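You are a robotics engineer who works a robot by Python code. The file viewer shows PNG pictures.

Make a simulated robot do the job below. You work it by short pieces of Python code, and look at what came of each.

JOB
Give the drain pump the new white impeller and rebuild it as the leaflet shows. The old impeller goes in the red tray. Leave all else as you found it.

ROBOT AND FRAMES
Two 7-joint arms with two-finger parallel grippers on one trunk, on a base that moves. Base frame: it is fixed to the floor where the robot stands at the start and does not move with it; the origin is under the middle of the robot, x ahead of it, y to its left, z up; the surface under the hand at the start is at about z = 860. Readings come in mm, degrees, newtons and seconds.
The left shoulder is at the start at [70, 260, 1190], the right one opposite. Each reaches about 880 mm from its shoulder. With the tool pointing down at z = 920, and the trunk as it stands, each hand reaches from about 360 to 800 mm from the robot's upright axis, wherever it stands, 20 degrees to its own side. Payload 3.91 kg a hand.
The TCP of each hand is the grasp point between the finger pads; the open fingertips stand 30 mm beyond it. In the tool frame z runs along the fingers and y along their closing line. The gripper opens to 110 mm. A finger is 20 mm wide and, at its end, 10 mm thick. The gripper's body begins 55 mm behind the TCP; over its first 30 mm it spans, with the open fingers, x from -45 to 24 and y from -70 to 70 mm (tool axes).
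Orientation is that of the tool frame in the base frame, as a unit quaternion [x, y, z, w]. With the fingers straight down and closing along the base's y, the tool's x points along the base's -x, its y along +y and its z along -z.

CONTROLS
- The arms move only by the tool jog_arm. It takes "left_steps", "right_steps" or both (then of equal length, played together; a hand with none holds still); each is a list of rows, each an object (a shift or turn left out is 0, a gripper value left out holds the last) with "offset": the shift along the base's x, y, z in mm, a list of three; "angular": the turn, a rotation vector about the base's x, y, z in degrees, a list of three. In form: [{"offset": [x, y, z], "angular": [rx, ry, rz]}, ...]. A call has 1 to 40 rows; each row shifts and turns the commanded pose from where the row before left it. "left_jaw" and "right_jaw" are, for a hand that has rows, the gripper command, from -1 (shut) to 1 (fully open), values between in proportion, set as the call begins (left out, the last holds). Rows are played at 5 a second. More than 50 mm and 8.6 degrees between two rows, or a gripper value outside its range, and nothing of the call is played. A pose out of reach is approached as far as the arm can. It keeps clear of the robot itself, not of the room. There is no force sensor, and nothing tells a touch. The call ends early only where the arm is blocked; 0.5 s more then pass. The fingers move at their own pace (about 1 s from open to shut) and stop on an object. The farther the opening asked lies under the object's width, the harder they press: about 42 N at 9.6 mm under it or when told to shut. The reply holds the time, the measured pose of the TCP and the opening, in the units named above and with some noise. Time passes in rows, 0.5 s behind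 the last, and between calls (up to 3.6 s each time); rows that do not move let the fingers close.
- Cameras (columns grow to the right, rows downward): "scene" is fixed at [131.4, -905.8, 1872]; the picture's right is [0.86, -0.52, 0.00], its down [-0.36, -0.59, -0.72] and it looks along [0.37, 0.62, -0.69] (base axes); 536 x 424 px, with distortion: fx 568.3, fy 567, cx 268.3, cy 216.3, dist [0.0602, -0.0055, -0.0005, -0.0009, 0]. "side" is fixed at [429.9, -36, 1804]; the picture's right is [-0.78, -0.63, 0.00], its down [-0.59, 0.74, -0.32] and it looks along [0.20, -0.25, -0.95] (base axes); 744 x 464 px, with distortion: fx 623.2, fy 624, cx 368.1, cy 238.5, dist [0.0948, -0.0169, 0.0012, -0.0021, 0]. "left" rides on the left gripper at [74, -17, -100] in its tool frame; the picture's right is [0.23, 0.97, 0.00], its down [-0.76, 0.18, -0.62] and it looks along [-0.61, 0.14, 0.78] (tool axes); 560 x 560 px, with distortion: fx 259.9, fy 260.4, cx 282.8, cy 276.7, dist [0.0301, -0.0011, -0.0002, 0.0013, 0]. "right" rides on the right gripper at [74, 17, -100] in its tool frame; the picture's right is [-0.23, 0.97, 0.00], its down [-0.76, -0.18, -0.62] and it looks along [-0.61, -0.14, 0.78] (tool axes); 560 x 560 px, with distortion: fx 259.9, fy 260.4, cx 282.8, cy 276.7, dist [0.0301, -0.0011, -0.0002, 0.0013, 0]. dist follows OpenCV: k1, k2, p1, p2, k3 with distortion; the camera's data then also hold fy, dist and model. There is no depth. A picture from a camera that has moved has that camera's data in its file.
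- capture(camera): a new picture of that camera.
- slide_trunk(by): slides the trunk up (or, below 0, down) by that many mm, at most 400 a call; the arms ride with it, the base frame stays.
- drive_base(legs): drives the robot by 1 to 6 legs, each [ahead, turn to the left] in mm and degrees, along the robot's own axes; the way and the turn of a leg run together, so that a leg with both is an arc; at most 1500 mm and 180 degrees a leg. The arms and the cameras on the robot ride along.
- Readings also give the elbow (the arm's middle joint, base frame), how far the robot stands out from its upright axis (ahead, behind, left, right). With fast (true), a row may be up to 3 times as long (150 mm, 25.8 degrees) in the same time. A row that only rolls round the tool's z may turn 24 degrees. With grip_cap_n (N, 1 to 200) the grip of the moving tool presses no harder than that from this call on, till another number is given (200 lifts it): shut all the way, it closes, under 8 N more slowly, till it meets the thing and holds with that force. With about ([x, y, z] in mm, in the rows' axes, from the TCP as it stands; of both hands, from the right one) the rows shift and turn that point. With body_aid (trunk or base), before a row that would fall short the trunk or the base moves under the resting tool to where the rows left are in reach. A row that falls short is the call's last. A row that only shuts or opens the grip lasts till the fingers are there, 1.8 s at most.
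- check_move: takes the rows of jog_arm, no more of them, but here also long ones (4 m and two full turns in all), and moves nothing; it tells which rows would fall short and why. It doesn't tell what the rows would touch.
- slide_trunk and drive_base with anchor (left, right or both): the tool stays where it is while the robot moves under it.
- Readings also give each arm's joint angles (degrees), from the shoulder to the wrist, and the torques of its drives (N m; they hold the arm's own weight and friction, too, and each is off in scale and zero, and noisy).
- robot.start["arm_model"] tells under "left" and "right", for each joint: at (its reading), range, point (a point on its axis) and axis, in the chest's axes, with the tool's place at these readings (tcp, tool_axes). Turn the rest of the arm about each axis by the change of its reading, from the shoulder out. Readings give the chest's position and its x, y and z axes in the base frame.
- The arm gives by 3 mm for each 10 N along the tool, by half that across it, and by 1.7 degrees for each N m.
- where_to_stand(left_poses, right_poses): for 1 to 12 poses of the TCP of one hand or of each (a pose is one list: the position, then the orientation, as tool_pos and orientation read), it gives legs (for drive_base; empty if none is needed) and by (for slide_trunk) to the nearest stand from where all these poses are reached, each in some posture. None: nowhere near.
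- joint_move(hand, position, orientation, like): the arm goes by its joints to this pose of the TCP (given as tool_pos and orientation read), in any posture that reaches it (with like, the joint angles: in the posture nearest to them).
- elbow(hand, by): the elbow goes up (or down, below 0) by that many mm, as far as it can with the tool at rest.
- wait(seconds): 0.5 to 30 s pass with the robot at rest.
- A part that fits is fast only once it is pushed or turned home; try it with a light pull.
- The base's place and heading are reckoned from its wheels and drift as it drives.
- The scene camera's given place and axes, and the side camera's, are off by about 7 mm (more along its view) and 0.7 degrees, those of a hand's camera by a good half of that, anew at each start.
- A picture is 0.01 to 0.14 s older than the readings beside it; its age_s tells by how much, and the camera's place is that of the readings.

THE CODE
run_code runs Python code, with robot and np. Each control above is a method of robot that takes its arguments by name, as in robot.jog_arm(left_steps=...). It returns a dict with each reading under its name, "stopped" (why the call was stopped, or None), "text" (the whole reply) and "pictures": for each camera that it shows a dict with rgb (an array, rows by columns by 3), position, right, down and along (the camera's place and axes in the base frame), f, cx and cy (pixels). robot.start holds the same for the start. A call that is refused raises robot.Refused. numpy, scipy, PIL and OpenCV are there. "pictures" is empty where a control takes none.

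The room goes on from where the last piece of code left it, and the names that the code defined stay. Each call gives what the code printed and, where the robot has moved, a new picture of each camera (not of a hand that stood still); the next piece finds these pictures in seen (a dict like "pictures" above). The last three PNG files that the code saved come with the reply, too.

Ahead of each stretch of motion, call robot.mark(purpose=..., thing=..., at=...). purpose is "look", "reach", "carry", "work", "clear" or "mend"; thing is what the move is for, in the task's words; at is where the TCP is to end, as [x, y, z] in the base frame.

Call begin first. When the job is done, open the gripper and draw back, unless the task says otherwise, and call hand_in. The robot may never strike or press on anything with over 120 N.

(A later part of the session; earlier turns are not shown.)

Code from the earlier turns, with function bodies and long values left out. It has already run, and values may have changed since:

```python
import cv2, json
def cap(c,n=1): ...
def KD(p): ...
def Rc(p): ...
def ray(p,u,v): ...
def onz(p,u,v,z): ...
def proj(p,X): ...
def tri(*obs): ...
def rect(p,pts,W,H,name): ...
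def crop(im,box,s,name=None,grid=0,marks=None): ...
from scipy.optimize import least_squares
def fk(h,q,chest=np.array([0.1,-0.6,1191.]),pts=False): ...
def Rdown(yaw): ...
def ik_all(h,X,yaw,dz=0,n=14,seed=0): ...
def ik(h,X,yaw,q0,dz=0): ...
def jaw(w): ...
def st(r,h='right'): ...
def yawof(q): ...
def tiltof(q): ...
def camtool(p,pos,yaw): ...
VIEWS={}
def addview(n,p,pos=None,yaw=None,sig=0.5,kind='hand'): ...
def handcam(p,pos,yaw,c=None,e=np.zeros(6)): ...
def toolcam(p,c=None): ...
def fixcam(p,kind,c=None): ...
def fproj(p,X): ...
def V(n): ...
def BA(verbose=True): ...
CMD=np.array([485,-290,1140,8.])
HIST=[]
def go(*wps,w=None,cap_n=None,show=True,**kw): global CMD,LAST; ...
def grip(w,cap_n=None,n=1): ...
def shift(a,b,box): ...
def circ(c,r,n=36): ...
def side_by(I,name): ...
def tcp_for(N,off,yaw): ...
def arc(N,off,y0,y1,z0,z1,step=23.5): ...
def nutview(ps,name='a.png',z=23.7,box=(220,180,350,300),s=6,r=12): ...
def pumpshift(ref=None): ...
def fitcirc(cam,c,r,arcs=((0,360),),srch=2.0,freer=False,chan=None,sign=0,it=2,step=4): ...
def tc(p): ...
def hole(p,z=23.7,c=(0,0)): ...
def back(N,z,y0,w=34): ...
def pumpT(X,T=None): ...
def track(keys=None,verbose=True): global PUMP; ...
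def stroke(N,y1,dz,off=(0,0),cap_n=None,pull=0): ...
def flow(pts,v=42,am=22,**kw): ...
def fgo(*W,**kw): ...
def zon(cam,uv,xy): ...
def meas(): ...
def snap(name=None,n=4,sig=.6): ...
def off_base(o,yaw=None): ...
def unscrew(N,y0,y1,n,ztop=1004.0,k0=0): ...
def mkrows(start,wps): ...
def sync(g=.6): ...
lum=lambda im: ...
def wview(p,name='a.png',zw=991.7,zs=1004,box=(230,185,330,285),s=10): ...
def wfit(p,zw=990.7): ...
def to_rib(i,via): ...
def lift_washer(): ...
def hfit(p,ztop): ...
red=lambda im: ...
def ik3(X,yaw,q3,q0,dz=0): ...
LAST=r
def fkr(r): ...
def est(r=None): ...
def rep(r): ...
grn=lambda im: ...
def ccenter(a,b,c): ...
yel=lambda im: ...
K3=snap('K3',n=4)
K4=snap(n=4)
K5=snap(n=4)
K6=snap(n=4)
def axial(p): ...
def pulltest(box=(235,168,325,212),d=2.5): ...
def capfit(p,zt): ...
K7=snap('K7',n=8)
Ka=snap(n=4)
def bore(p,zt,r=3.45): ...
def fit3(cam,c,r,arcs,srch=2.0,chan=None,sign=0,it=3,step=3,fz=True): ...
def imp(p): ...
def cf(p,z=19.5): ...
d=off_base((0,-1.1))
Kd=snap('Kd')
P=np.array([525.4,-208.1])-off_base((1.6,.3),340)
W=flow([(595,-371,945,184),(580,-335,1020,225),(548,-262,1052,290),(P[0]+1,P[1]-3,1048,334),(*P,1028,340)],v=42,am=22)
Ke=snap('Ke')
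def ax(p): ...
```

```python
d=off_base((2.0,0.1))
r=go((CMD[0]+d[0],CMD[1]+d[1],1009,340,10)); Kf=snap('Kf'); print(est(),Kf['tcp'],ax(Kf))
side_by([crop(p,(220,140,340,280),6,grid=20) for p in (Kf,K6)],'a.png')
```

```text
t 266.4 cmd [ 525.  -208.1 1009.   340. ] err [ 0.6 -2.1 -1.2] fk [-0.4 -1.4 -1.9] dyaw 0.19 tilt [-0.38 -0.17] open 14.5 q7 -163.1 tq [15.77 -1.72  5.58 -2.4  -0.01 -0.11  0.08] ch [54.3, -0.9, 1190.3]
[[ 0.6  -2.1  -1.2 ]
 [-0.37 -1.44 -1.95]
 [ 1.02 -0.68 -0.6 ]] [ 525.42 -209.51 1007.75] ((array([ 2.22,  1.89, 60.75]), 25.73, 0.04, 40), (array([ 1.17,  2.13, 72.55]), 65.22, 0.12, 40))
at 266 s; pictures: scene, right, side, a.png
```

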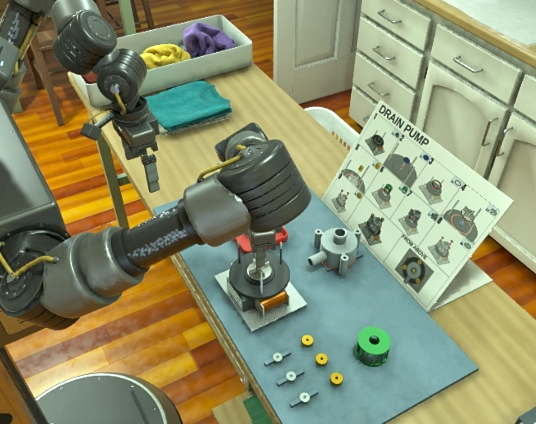

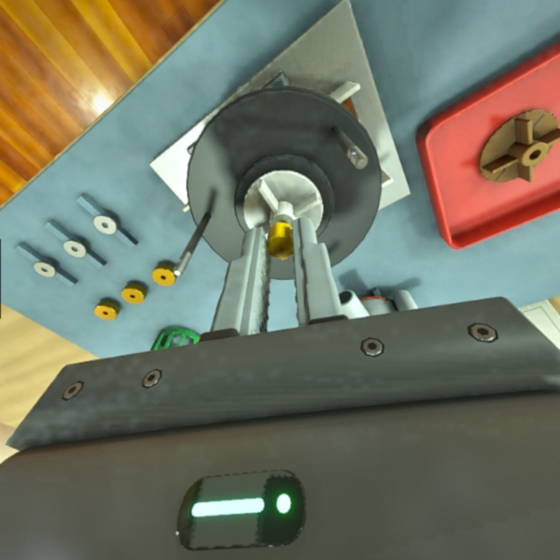

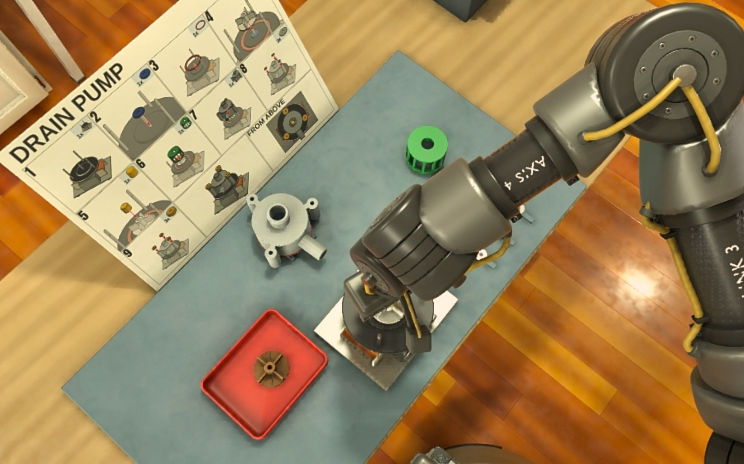

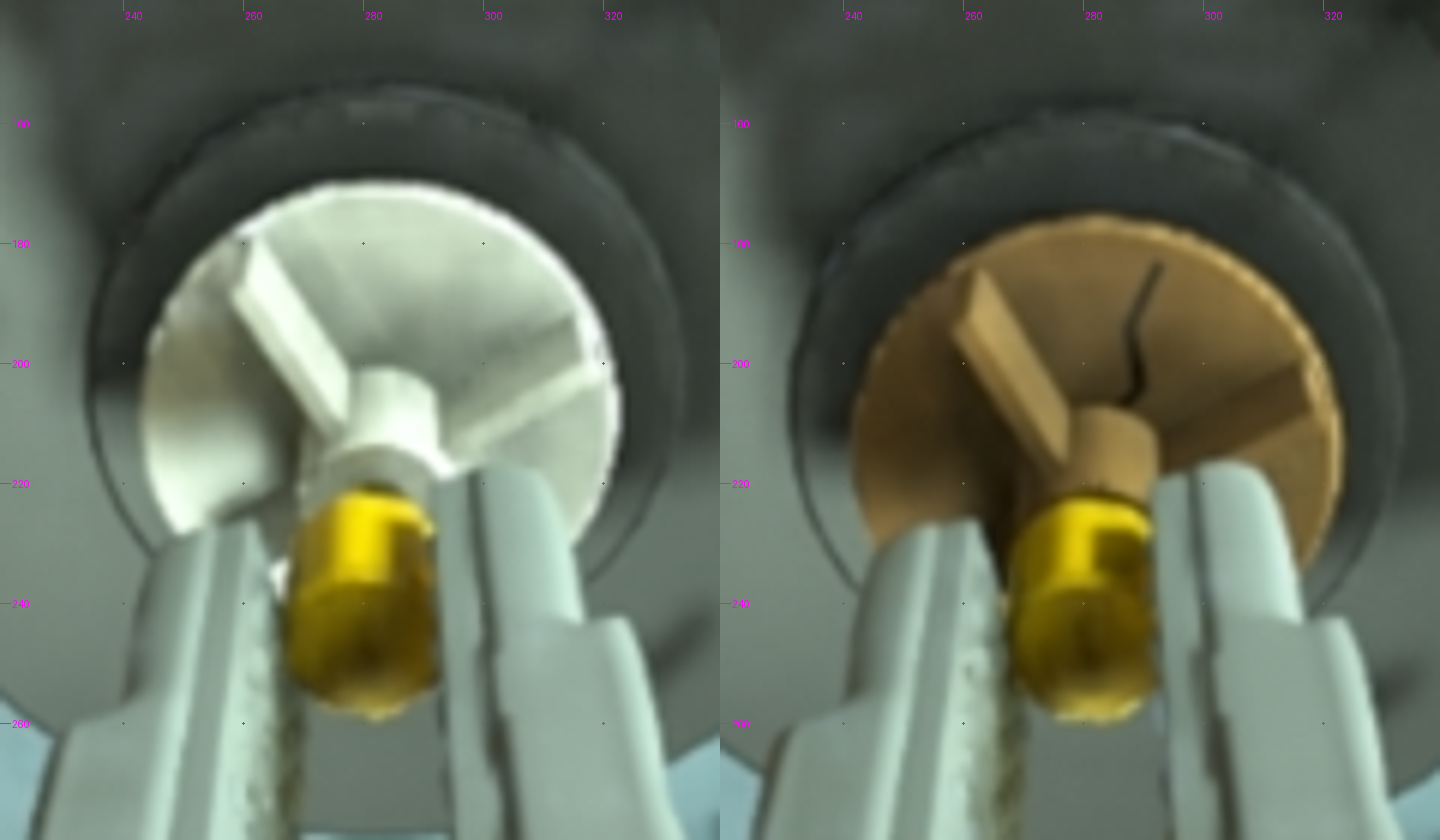

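```python
def flg(p,r=65.7):
    z=p['tcp'][2]; f=fit3(tc(p),[0,0,z-935.2],r,((-95,95),),srch=3.5); return np.r_[f[0][:2],f[0][2]+935.2].round(2),f[1]
for p in (K3,K5,K6,K7,Ke,Kf): print(p['tcp'][2].round(1),flg(p))
d=off_base((0.1,1.65))
r=go((CMD[0]+d[0],CMD[1]+d[1],1008.5,340)); Kg=snap('Kg'); print(est(),Kg['tcp'],ax(Kg),flg(Kg))
```

```text
1000.4 (array([  -1.29,    0.17, 1000.46]), 0.13)
1000.8 (array([  -1.32,    0.07, 1000.34]), 0.11)
1002.0 (array([  -0.3 ,    0.84, 1002.19]), 0.11)
1046.1 (array([  -0.01,    1.52, 1046.27]), 0.13)
1028.3 (array([   2.73,    0.54, 1027.82]), 0.11)
1007.8 (array([   0.59,    2.07, 1008.7 ]), 0.12)
t 267.0 cmd [ 525.5 -206.5 1008.5  340. ] err [-1.  -0.6 -0.8] fk [-0.8 -1.1 -1.7] dyaw 0.19 tilt [-0.38 -0.17] open 14.5 q7 -162.8 tq [15.61 -1.19  5.51 -3.1   0.07 -0.09  0.02] ch [54.2, -0.7, 1190.3]
[[-1.   -0.6  -0.8 ]
 [-0.82 -1.11 -1.66]
 [ 1.42 -0.48 -0.6 ]] [ 525.37 -207.23 1007.48] ((array([ 1.52, -0.47, 60.48]), 25.78, 0.09, 40), (array([ 0.33, -0.23, 72.28]), 65.39, 0.12, 40)) (array([   0.01,   -0.32, 1008.21]), 0.1)
at 267 s; pictures: scene, side
```

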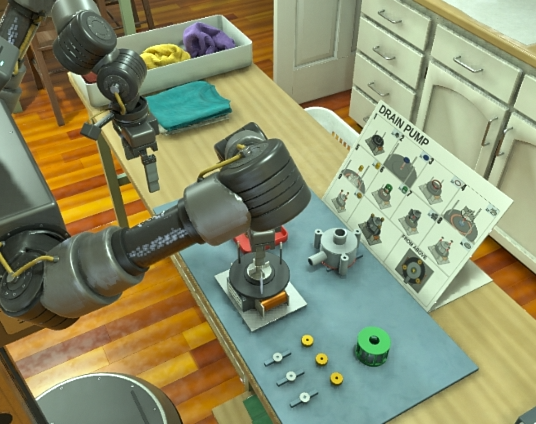

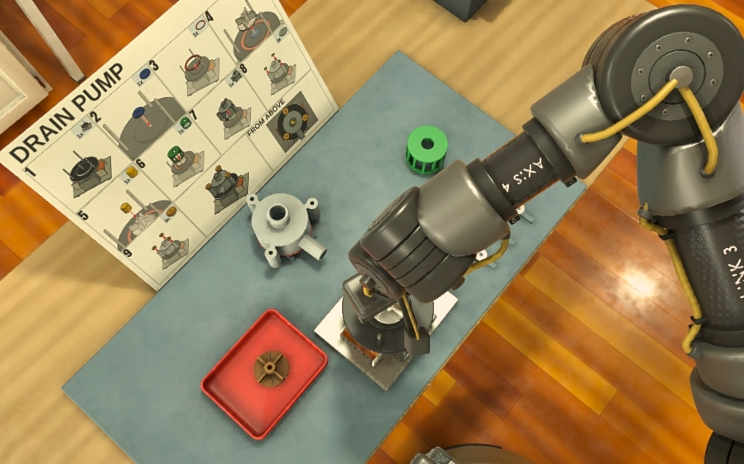

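```python
d=off_base((-0.45,-0.5))
r=go((CMD[0]+d[0],CMD[1]+d[1],1008,340),(CMD[0]+d[0],CMD[1]+d[1],1003,340,2.6)); Kh=snap('Kh'); print(est(),Kh['tcp'],flg(Kh))
side_by([crop(p,(230,170,330,280),5,grid=20) for p in (Kg,Kh,K6)],'a.png')
```

```text
t 267.9 cmd [ 525.8 -207.1 1003.   340. ] err [-0.6 -1.2 -1.5] fk [ 0.2 -1.6 -1.5] dyaw 0.19 tilt [-0.38 -0.17] open 14.5 q7 -163.1 tq [15.79 -0.63  5.46 -2.69  0.07 -0.36  0.05] ch [53.8, -0.9, 1190.4]
[[-0.6  -1.2  -1.5 ]
 [ 0.16 -1.62 -1.49]
 [ 1.82 -0.18 -0.7 ]] [ 526.26 -208.1  1001.77] (array([   1.18,    0.18, 1002.81]), 0.13)
at 268 s; pictures: scene, right, side, a.png
```

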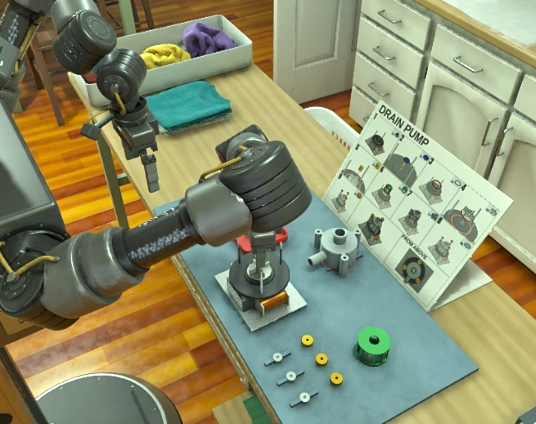

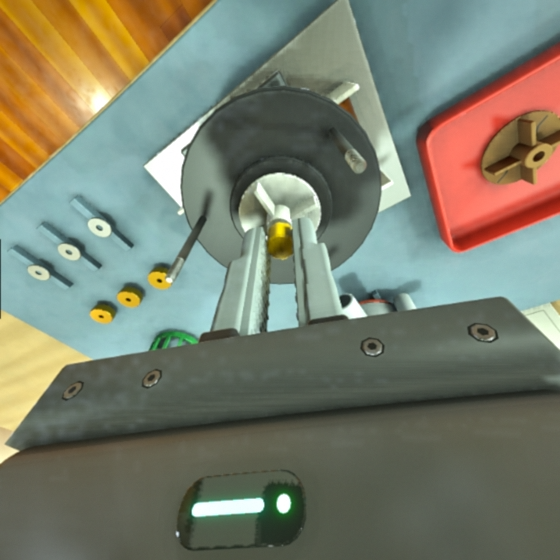

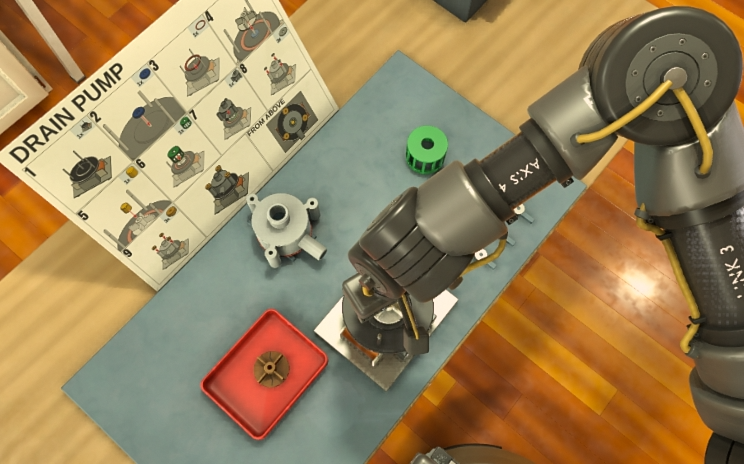

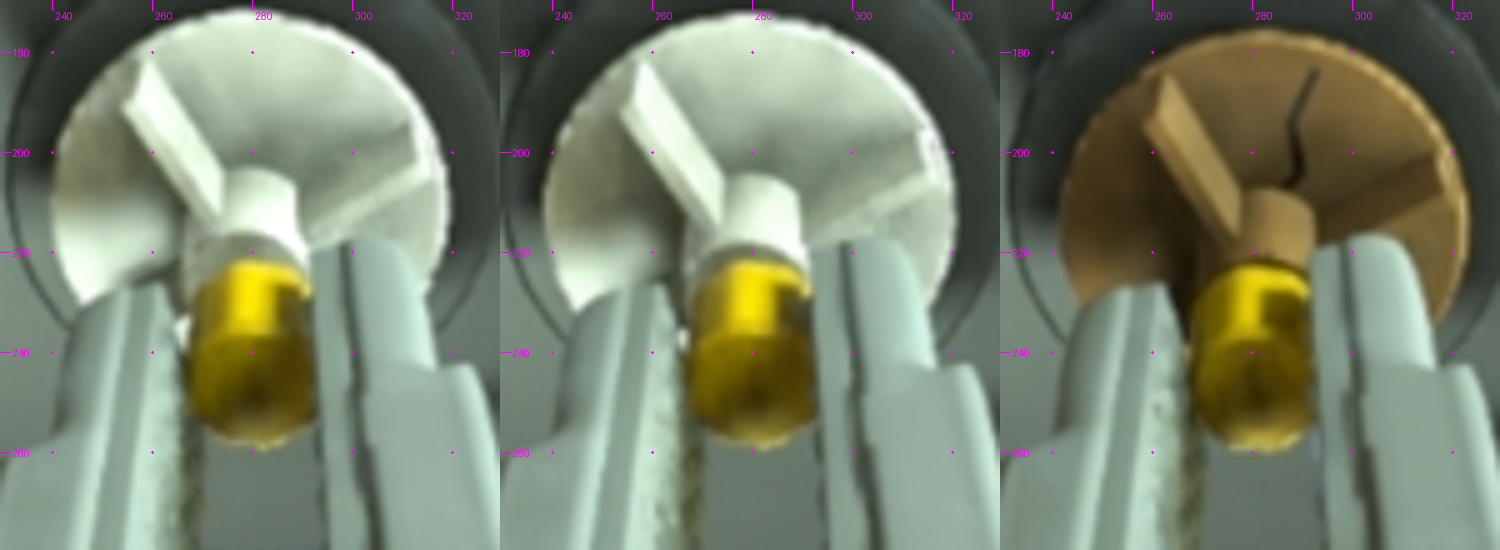

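```python
robot.mark(purpose='work',thing='yellow cap',at=[526,-208,998])
d=off_base((0.3,0))
r=go((CMD[0]+d[0],CMD[1]+d[1],997,340,2.1)); Ki=snap('Ki'); print(est(),Ki['tcp'],flg(Ki),shift(Kh,Ki,(270,224,290,256)))
side_by([crop(p,(230,170,330,280),5,grid=20) for p in (Kh,Ki,K4)],'a.png')
```

```text
t 268.8 cmd [ 525.5 -207.   997.   340. ] err [ 0.8 -0.9  1. ] fk [ 0.1 -2.   0.5] dyaw 0.19 tilt [-0.38 -0.17] open 14.5 q7 -163.1 tq [15.58 -1.45  5.35 -2.17 -0.01 -0.03  0.06] ch [53.8, -0.9, 1190.4]
[[ 0.8  -0.9   1.  ]
 [ 0.13 -1.95  0.52]
 [ 1.62 -0.78  2.  ]] [ 526.35 -208.21  998.17] (array([  1.21,   0.25, 999.59]), 0.1) [0.01 0.03]
at 269 s; pictures: scene, right, side, a.png
```

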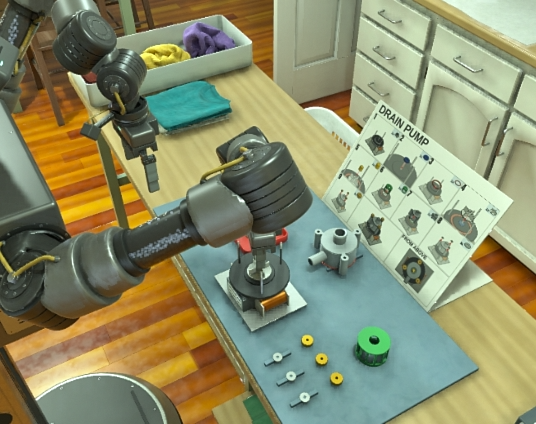

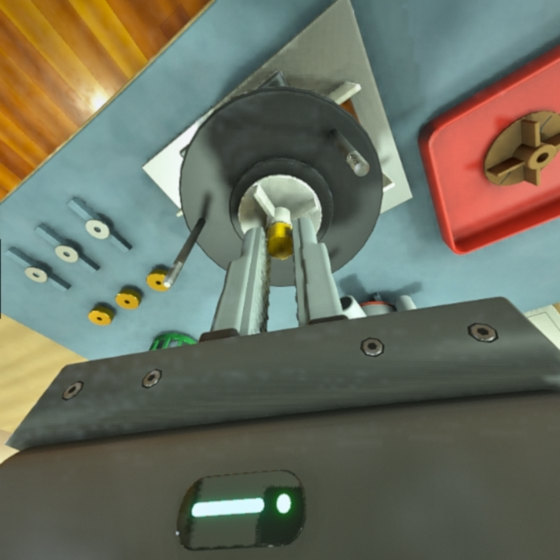

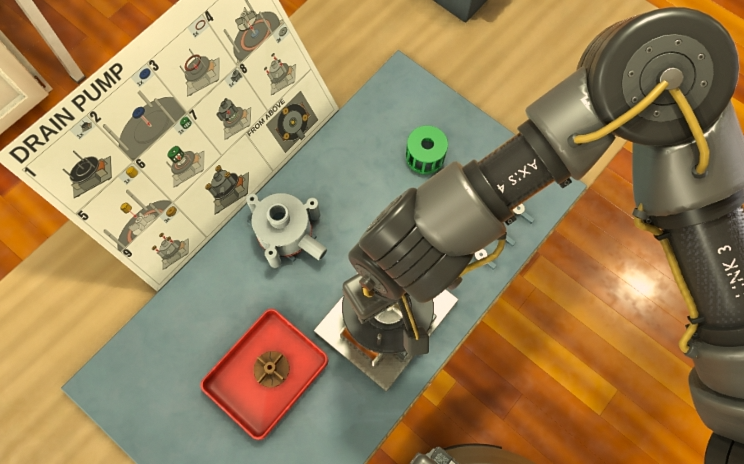

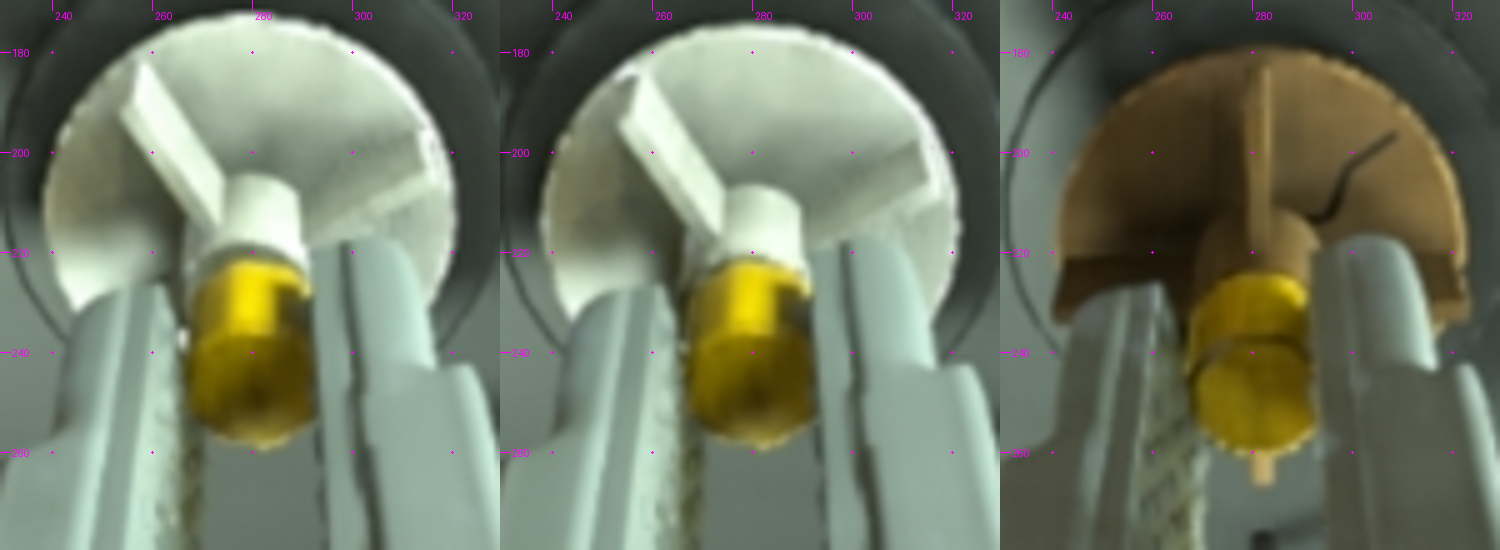

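```python
r=go((CMD[0],CMD[1],993.5,340,1.8),cap_n=35,w=0); Kj=snap('Kj'); print(est(),Kj['tcp'],flg(Kj),shift(Ki,Kj,(270,224,290,256)),shift(Ki,Kj,(235,165,325,212)))
side_by([crop(p,(250,195,310,265),8,grid=20) for p in (Ki,Kj,K4)],'a.png')
```

```text
t 269.5 cmd [ 525.5 -207.   993.5  340. ] err [ 0.6 -0.8  4.5] fk [-0.1 -1.   3.8] dyaw 0.19 tilt [ 0.07 -0.25] open 14.6 q7 -163.0 tq [12.85 -1.1   3.76 -1.19  0.4  -0.05  0.01] ch [53.0, -0.4, 1190.1]
[[ 0.6  -0.8   4.5 ]
 [-0.11 -0.98  3.82]
 [-0.58 -0.08  5.6 ]] [ 525.47 -207.62  998.14] (array([  1.24,   0.22, 998.29]), 0.1) [0.21 0.09] [0.01 0.47]
at 270 s; pictures: scene, side, a.png
```

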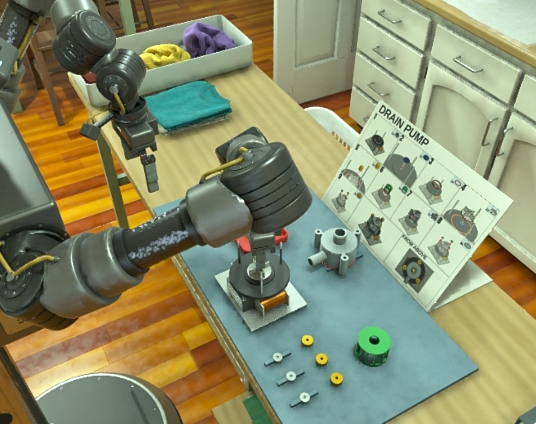

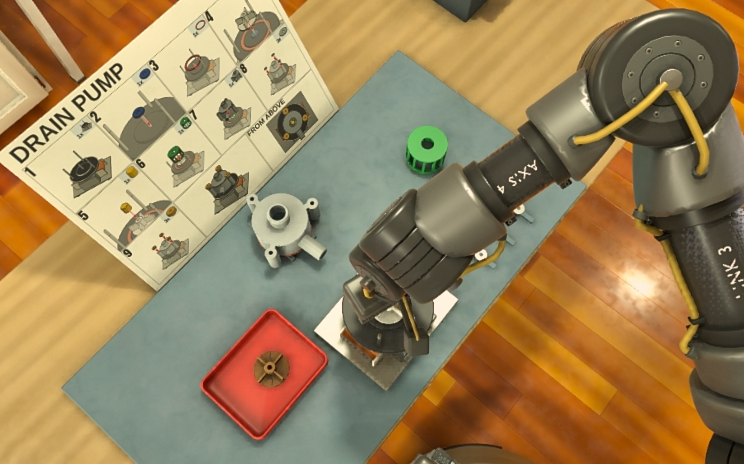

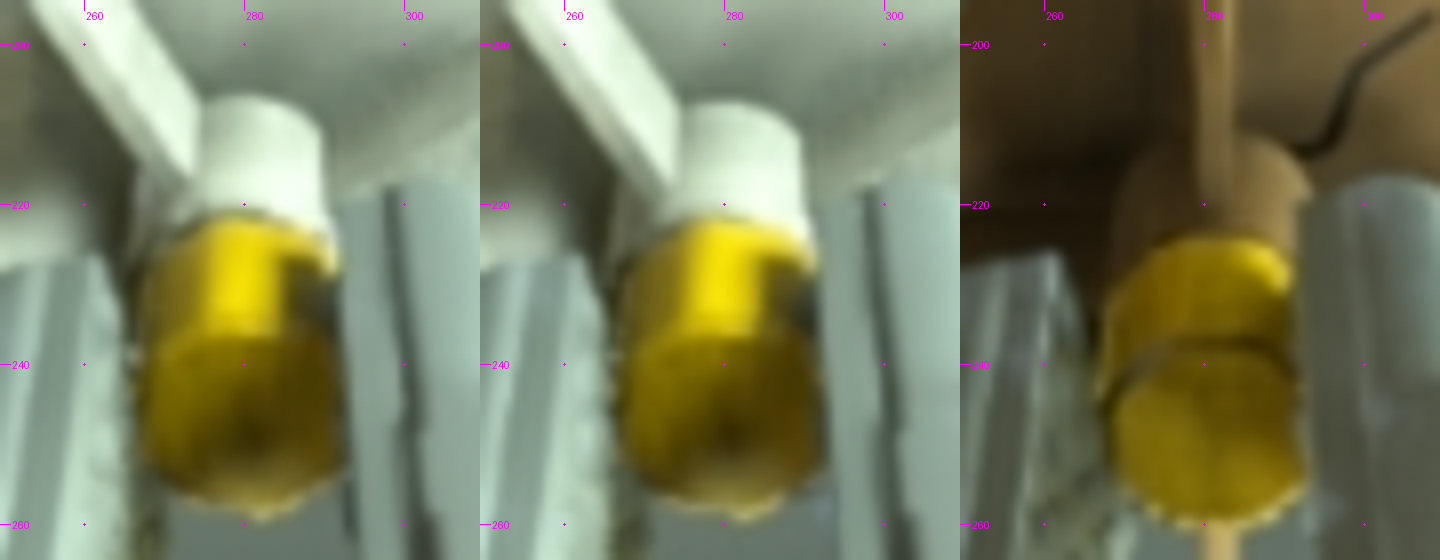

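```python
r=go((CMD[0],CMD[1],989.8,340,1.9),cap_n=42,w=0); Kk=snap('Kk'); print(est(),Kk['tcp'],flg(Kk),shift(Kj,Kk,(270,224,290,256)),shift(Kj,Kk,(235,165,325,212)))
side_by([crop(p,(250,195,310,265),8,grid=20) for p in (Ki,Kj,Kk)],'a.png')
```

```text
t 270.2 cmd [ 525.5 -207.   989.8  340. ] err [ 0.5 -0.8  8.1] fk [-0.4 -1.3  8.8] dyaw 0.30 tilt [ 0.21 -0.15] open 14.6 q7 -163.1 tq [ 8.83 -2.04  2.95 -0.53  0.72 -0.17  0.06] ch [52.3, -0.6, 1191.9]
[[ 0.5  -0.8   8.1 ]
 [-0.41 -1.26  8.85]
 [ 1.52 -0.08  8.8 ]] [ 526.04 -207.71  998.38] (array([  1.29,   0.04, 998.23]), 0.12) [ 0.02 -0.09] [-0.26  0.06]
at 270 s; pictures: scene, side, a.png
```

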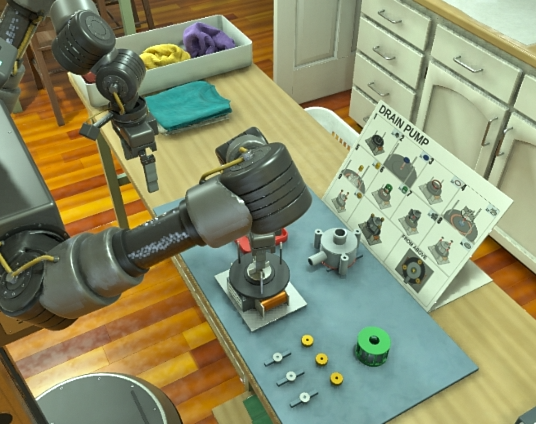

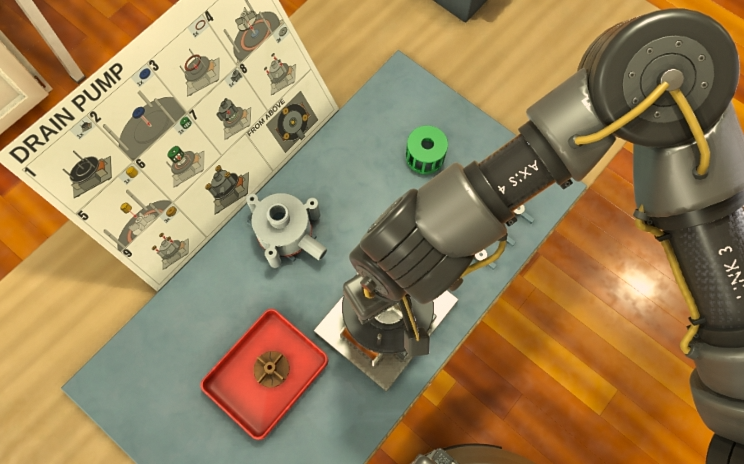

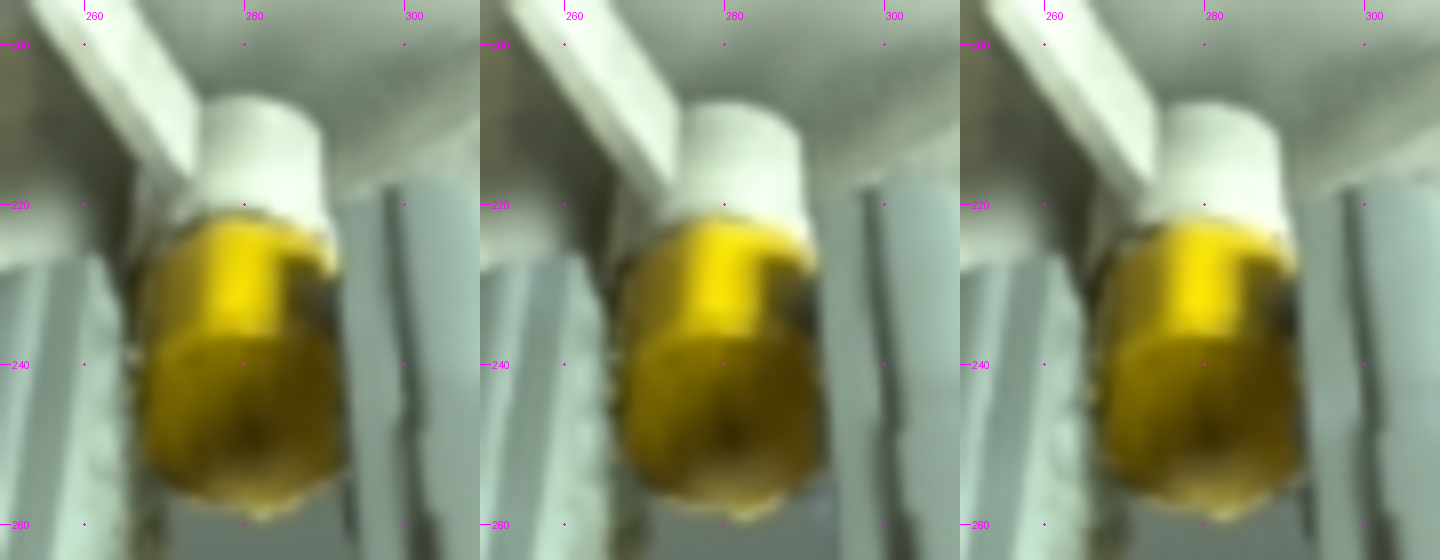

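```python
for c,r_ in HIST:
    if abs(c[0]-525)<4 and abs(c[1]+208)<4 and 995<c[2]<1010 and r_['time']<250 and 10<r_['right_opening']<20:
        print(round(r_['time'],1),c,np.round(r_['right_tool_pos'],1),round(r_['right_opening'],1))
print(LAST.keys())
```

```text
222.3 [ 523.6 -207.6  999.    11. ] [ 523.5 -208.6 1000.8] 14.7
222.9 [ 523.6 -207.6 1001.5   11. ] [ 523.5 -208.6 1000.8] 14.7
224.4 [ 524. -208. 1000.   31.] [ 524.3 -209.  1000.6] 14.7
227.7 [ 524.4 -208.1 1000.6  343. ] [ 524.1 -207.3 1002.4] 14.4
229.0 [ 524.4 -208.1 1004.5  343. ] [ 523.5 -207.9 1005.2] 14.4
dict_keys(['stopped', 'text', 'time', 'left_tool_pos', 'left_orientation', 'left_opening', 'left_joint angles', 'left_joint torques', 'left_elbow', 'right_tool_pos', 'right_orientation', 'right_opening', 'right_joint angles', 'right_joint torques', 'right_elbow', "right joints allow a turn about the tool's z of", 'trunk travel left (down, up)', 'robot x, y, heading', 'stands out', 'chest position', 'chest axes', 'pictures'])
at 270 s; pictures: none, as the robot has not moved
```

```python
r=go((CMD[0],CMD[1],1000.7,340,4)); Kl=snap('Kl'); print(est(),Kl['tcp'],flg(Kl),shift(Kk,Kl,(270,224,290,256)),shift(Kk,Kl,(235,165,325,212)))
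side_by([crop(p,(250,195,310,265),8,grid=20) for p in (Ki,Kk,Kl)],'a.png')
```

```text
t 271.1 cmd [ 525.5 -207.  1000.7  340. ] err [-0.7 -0.3 -1.8] fk [ 0.4 -0.7 -1.4] dyaw 0.19 tilt [-0.36 -0.05] open 14.6 q7 -162.9 tq [18.26 -1.04  6.08 -3.15 -0.33 -0.16  0.03] ch [54.5, 0.1, 1190.2]
[[-0.7  -0.3  -1.8 ]
 [ 0.41 -0.71 -1.4 ]
 [ 1.92 -1.18 -0.8 ]] [ 526.04 -207.73  999.37] (array([  0.56,   0.21, 999.09]), 0.1) [-0.1  0.2] [0.55 0.69]
at 271 s; pictures: scene, side, a.png
```

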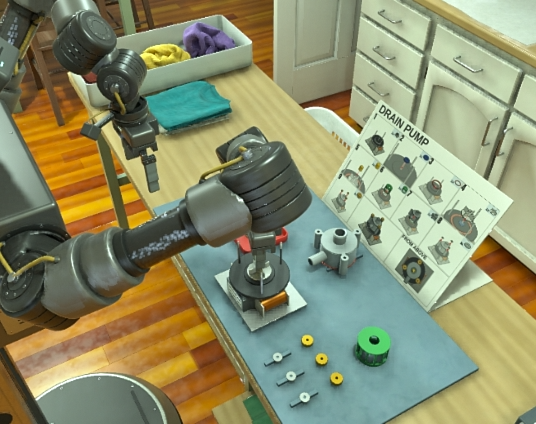

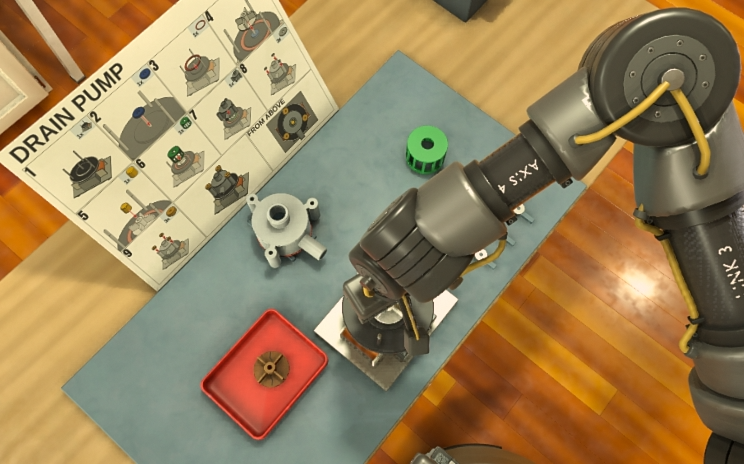

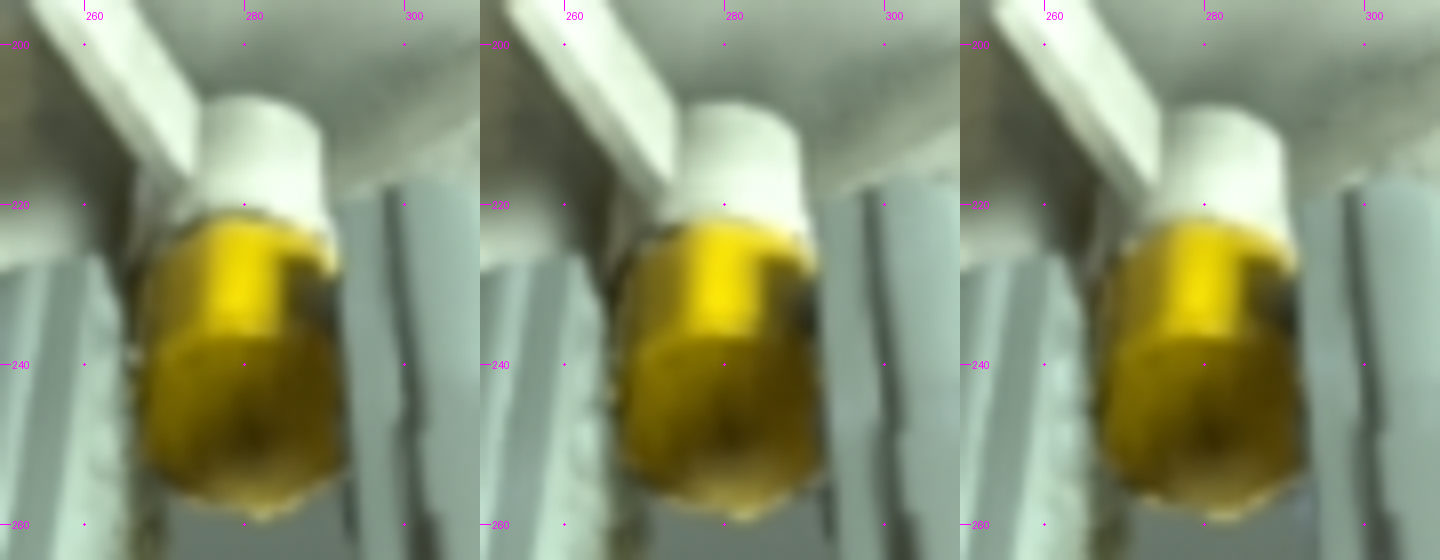

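```python
r=go((CMD[0],CMD[1],1002.5,340,4)); Km=snap('Km'); print(est(),Km['tcp'],flg(Km),shift(Kl,Km,(270,224,290,256)),shift(Kl,Km,(235,165,325,212)))
side_by([crop(p,(250,195,310,265),8,grid=20) for p in (Kh,Kl,Km)],'a.png')
```

```text
t 271.6 cmd [ 525.5 -207.  1002.5  340. ] err [-0.8 -0.1  0.2] fk [0.2 0.4 1.1] dyaw 0.08 tilt [-0.15 -0.21] open 14.6 q7 -162.9 tq [15.92 -2.12  5.61 -2.69  0.07 -0.15  0.01] ch [54.0, 0.0, 1190.7]
[[-0.8  -0.1   0.2 ]
 [ 0.24  0.35  1.09]
 [ 1.02  0.12  0.5 ]] [ 525.66 -206.88 1003.1 ] (array([   0.86,   -0.17, 1003.21]), 0.1) [ 0.13 -0.06] [-0.81 -2.49]
at 272 s; pictures: scene, right, side, a.png
```

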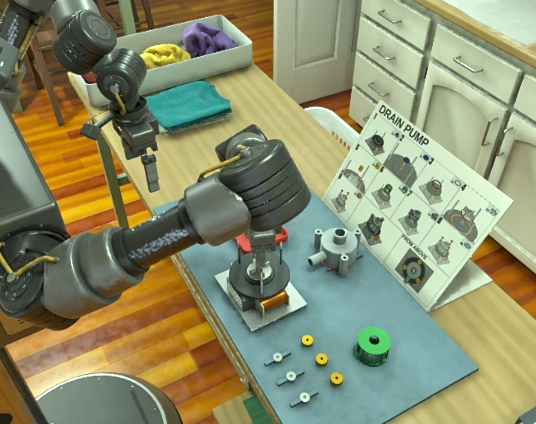

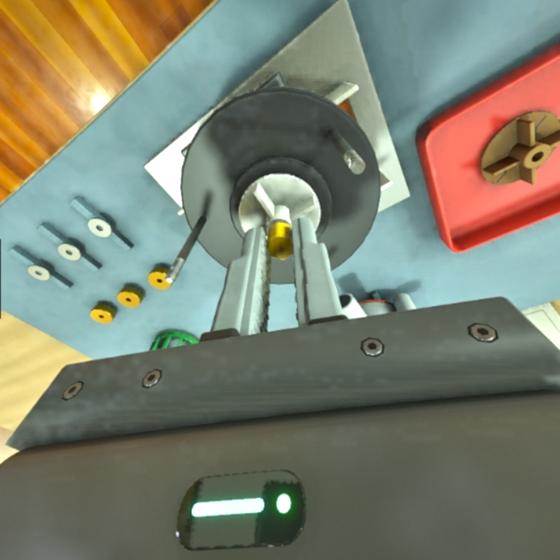

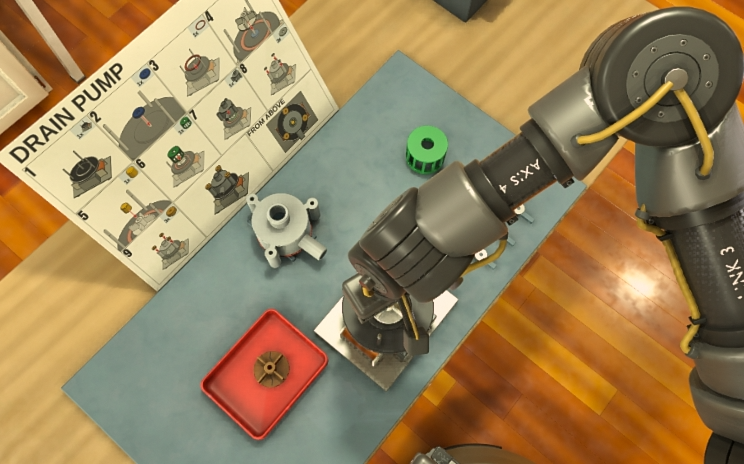

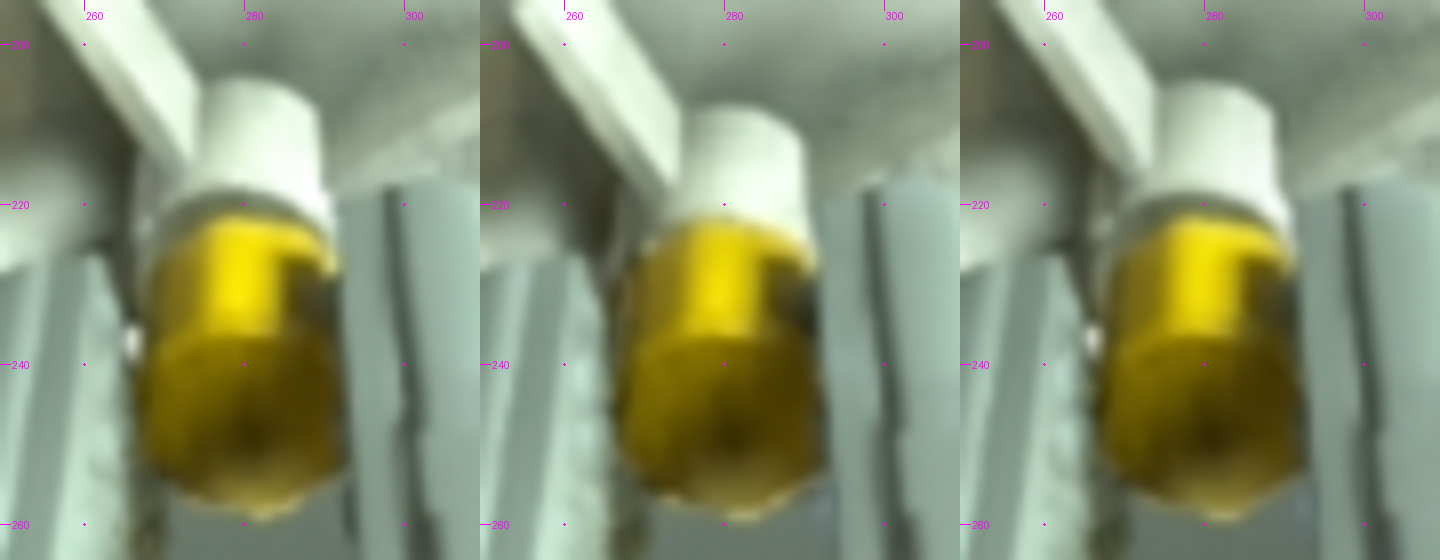

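```python
robot.mark(purpose='mend',thing='yellow cap',at=[526,-207.5,998.3])
r=go((CMD[0],CMD[1]-.2,997,340,2.8),(CMD[0],CMD[1]-.2,991,340,2)); Kn=snap('Kn'); print(est(),Kn['tcp'],flg(Kn),shift(Kk,Kn,(270,224,290,256)),shift(Kk,Kn,(235,165,325,212)))
r=go((CMD[0],CMD[1],1000.0,340,4)); Ko=snap('Ko'); print(est(),Ko['tcp'],flg(Ko),shift(Kl,Ko,(270,224,290,256)),shift(Kl,Ko,(235,165,325,212)))
side_by([crop(p,(250,195,310,265),6,grid=20) for p in (Kk,Kl,Kn,Ko)],'a.png')
```

```text
t 272.8 cmd [ 525.5 -207.2  991.   340. ] err [-0.2  1.2  5.2] fk [0.4 0.6 7. ] dyaw -0.04 tilt [ 0.05 -0.36] open 14.6 q7 -162.6 tq [11.33 -2.01  3.53 -0.06  0.83  0.2   0.02] ch [53.5, 0.1, 1190.2]
[[-0.2   1.2   5.2 ]
 [ 0.41  0.64  6.96]
 [ 0.72  2.22  5.6 ]] [ 525.81 -205.85  996.92] (array([  0.72,  -0.42, 998.13]), 0.11) [-0.04  0.04] [-0.42  1.27]
t 273.7 cmd [ 525.5 -207.2 1000.   340. ] err [-0.7  0.7 -0.7] fk [-0.9  0.5  0.2] dyaw 0.19 tilt [-0.28 -0.3 ] open 14.6 q7 -162.8 tq [16.67 -1.11  6.11 -2.77  0.13 -0.05  0.  ] ch [53.3, -0.2, 1190.7]
[[-0.7   0.7  -0.7 ]
 [-0.92  0.53  0.16]
 [ 1.62  0.12 -1.  ]] [ 525.5  -206.75  999.49] (array([  0.77,  -0.27, 999.69]), 0.09) [ 0.18 -0.08] [-0.79 -0.69]
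at 274 s; pictures: scene, right, side, a.png
```

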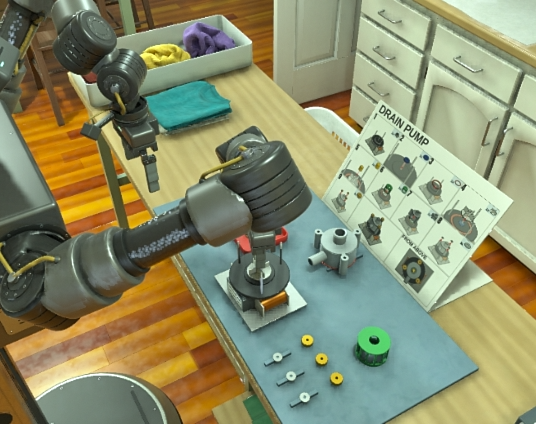

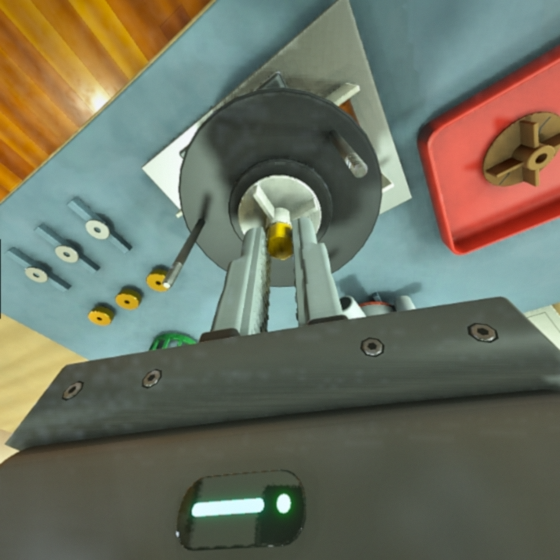

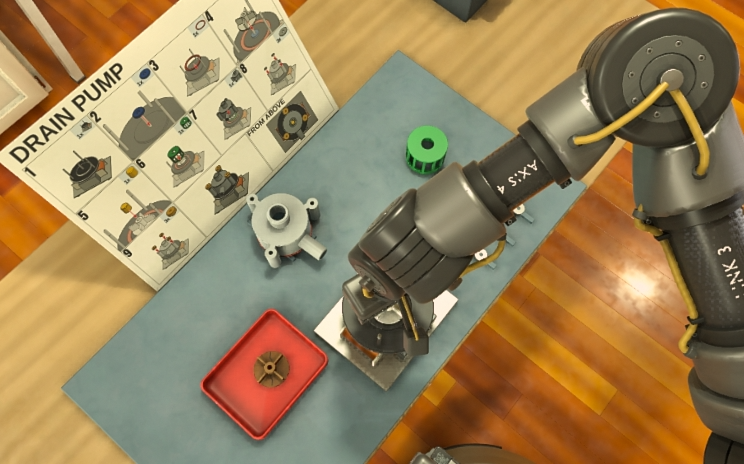

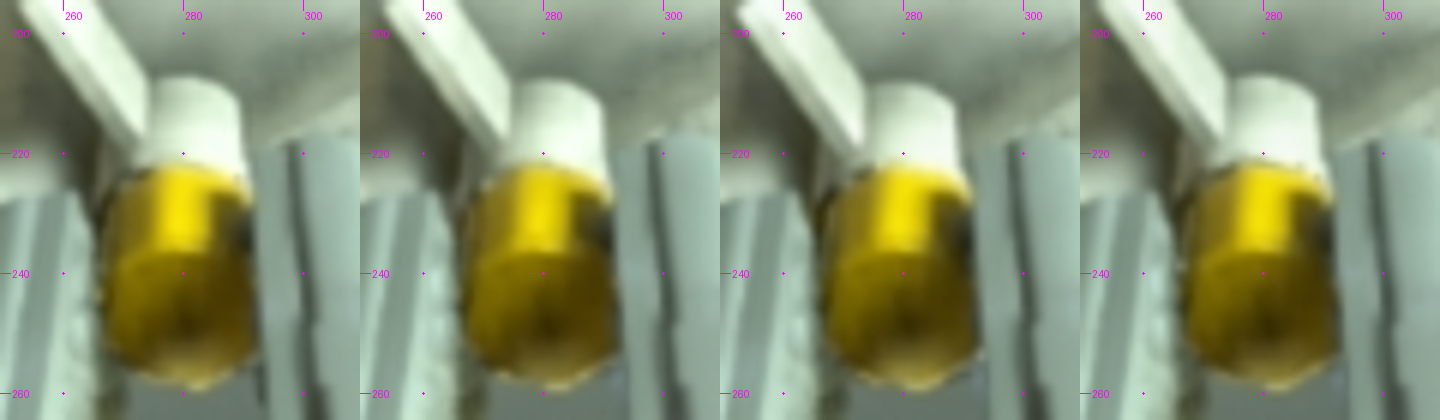

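```python
from scipy.spatial.transform import Rotation as Rot
def zmap(ref):
    """rough height for each pixel of a hand picture near the pump, nan where unknown"""
    Z=np.full((560,560),np.nan)
    def fill(X,z):
        uv=fproj(ref,X); m=np.zeros((560,560),np.uint8); cv2.fillPoly(m,[np.round(uv).astype(np.int32)],1); Z[m>0]=z
    a=np.linspace(0,2*np.pi,60); C=lambda c,r,z:np.c_[c[0]+r*np.cos(a),c[1]+r*np.sin(a),np.full(60,z)]
    return Z,fill,C
def relpose(ref,p,pts,X,piv):
    g0=cv2.cvtColor(ref['rgb'],cv2.COLOR_RGB2GRAY); g1=cv2.cvtColor(p['rgb'],cv2.COLOR_RGB2GRAY)
    q,st,er=cv2.calcOpticalFlowPyrLK(g0,g1,pts.astype(np.float32).reshape(-1,1,2),None,winSize=(13,13),maxLevel=2,criteria=(3,60,1e-3))
    q=q[:,0]; ok=st[:,0]>0
    def res(x):  # hand moves by rot about piv + shift => world moves inversely
        Rm=Rot.from_rotvec(np.radians(x[3:])); Y=Rm.inv().apply(X[ok]-piv-x[:3])+piv
        return (fproj(ref,Y)-q[ok]).ravel()
    s=least_squares(res,np.zeros(6),loss='cauchy',f_scale=.12)
    return s.x.round(2),np.median(np.abs(s.fun)).round(3)
ref=Kk; im=ref['rgb'].copy()
g=cv2.cvtColor(im,cv2.COLOR_RGB2GRAY); m=np.zeros((560,560),np.uint8); m[:290]=1; m[:345,:190]=1; m[200:,205:350]=0
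pts=cv2.goodFeaturesToTrack(g,150,.004,7,mask=m,blockSize=5)[:,0]
I=crop(ref,(0,0,560,380),2.6,None,marks=pts)
from PIL import ImageDraw
d=ImageDraw.Draw(I)
for i,(u,v) in enumerate(pts): d.text((u*2.6+3,v*2.6),str(i),fill=(255,0,255))
I.save('a.png')
```

```text
at 274 s; pictures: a.png
```

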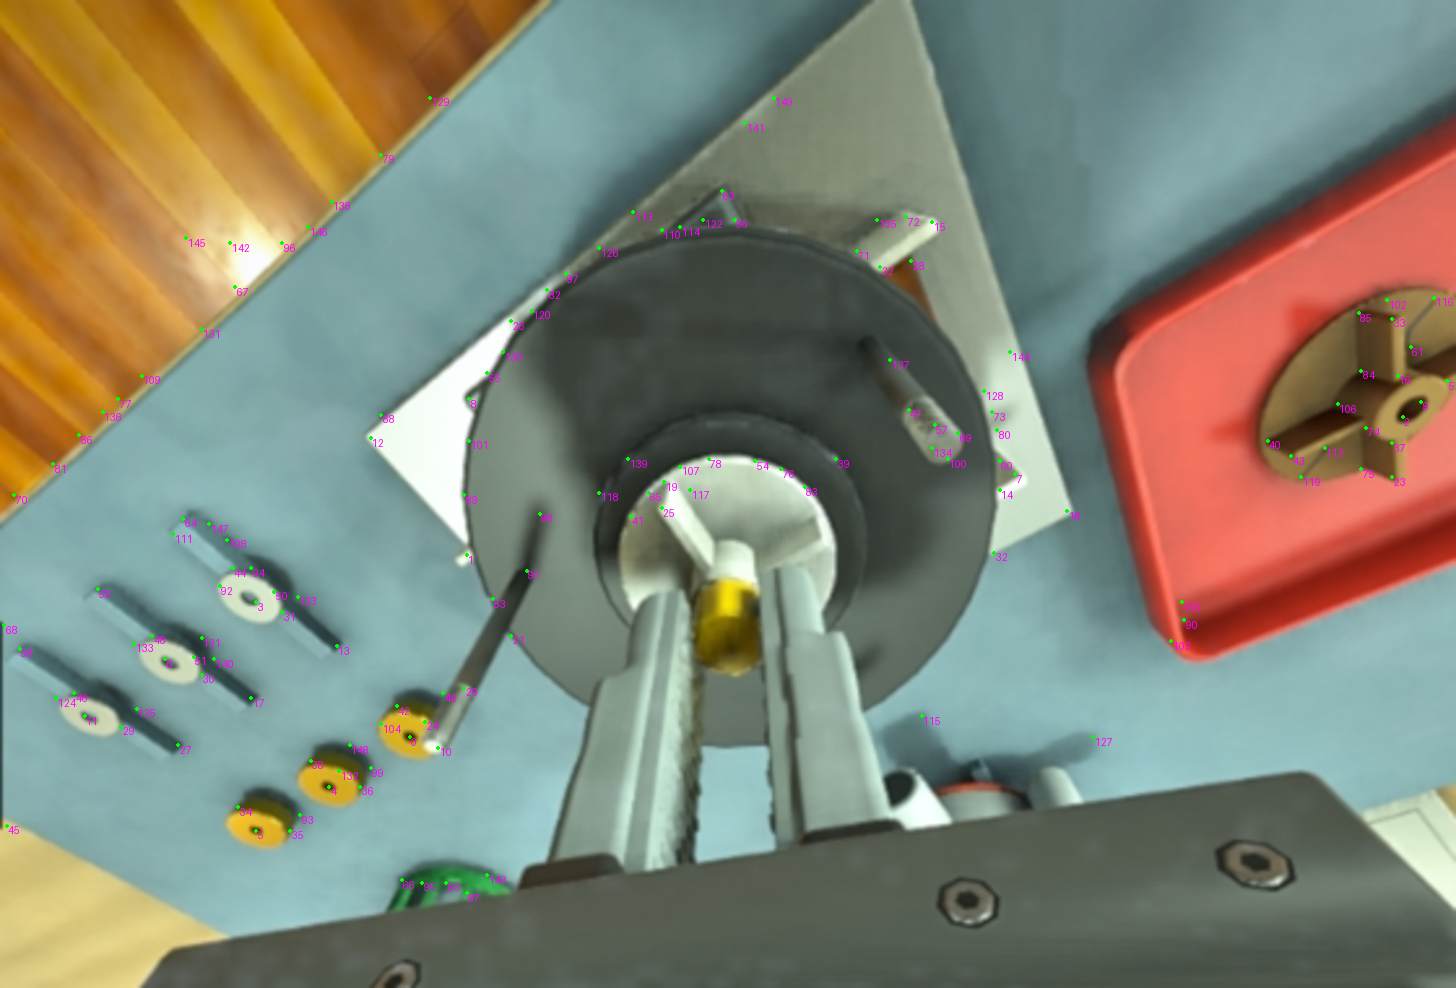

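```python
F=[((250,597),879),((170,662),879),((88,718),879),((330,785),884),((258,830),884),((410,738),884),((330,648),875),((250,698),875),((175,745),875),((185,525),877),((98,595),877),((20,655),877),
   ((1410,410),895),((1275,450),888),((1390,470),888),((1385,315),888),((1185,650),893),((372,437),874),((1066,511),874),((932,222),915),((722,192),915),((1016,478),915),((466,557),915),((470,398),915),
   ((945,445),1003),((436,745),1003),((866,342),936),((527,572),936),((668,490),958),((735,545),951),((905,790),955),((1050,780),930),((1100,350),893)]
pts=np.array([np.array(f[0])/2.6-.5 for f in F]); X=np.array([onz(Kk,*p_,f[1]) for p_,f in zip(pts,F)])
piv=Kk['tcp']-[0,0,28]
for n in ['Kg','Kh','Ki','Kj','Kk','Kl','Km','Kn','Ko']:
    print(n,VIEWS[n]['pos'][2].round(1),relpose(Kk,globals()[n],pts,X,piv))
```

```text
Kg 1007.5 (array([-0.7 ,  0.96,  9.9 , -0.04,  0.34,  0.04]), np.float64(0.122))
Kh 1001.8 (array([ 0.24,  0.06,  4.5 , -0.05,  0.38,  0.02]), np.float64(0.064))
Ki 998.2 (array([ 0.17, -0.05,  1.14, -0.03,  0.37,  0.02]), np.float64(0.095))
Kj 998.1 (array([-0.04, -0.01, -0.01, -0.1 ,  0.11, -0.01]), np.float64(0.072))
Kk 998.4 (array([ 0., -0., -0.,  0., -0.,  0.]), np.float64(0.0))
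Kl 999.4 (array([-0.4 ,  0.04,  0.77,  0.11,  0.4 ,  0.06]), np.float64(0.067))
Km 1003.1 (array([ 0.06,  0.41,  4.8 , -0.04,  0.37, -0.  ]), np.float64(0.172))
Kn 996.9 (array([-0.31,  0.8 , -0.29, -0.12,  0.09, -0.03]), np.float64(0.072))
Ko 999.5 (array([-0.12,  0.53,  1.26, -0.04,  0.34,  0.03]), np.float64(0.099))
at 274 s; pictures: none, as the robot has not moved
```

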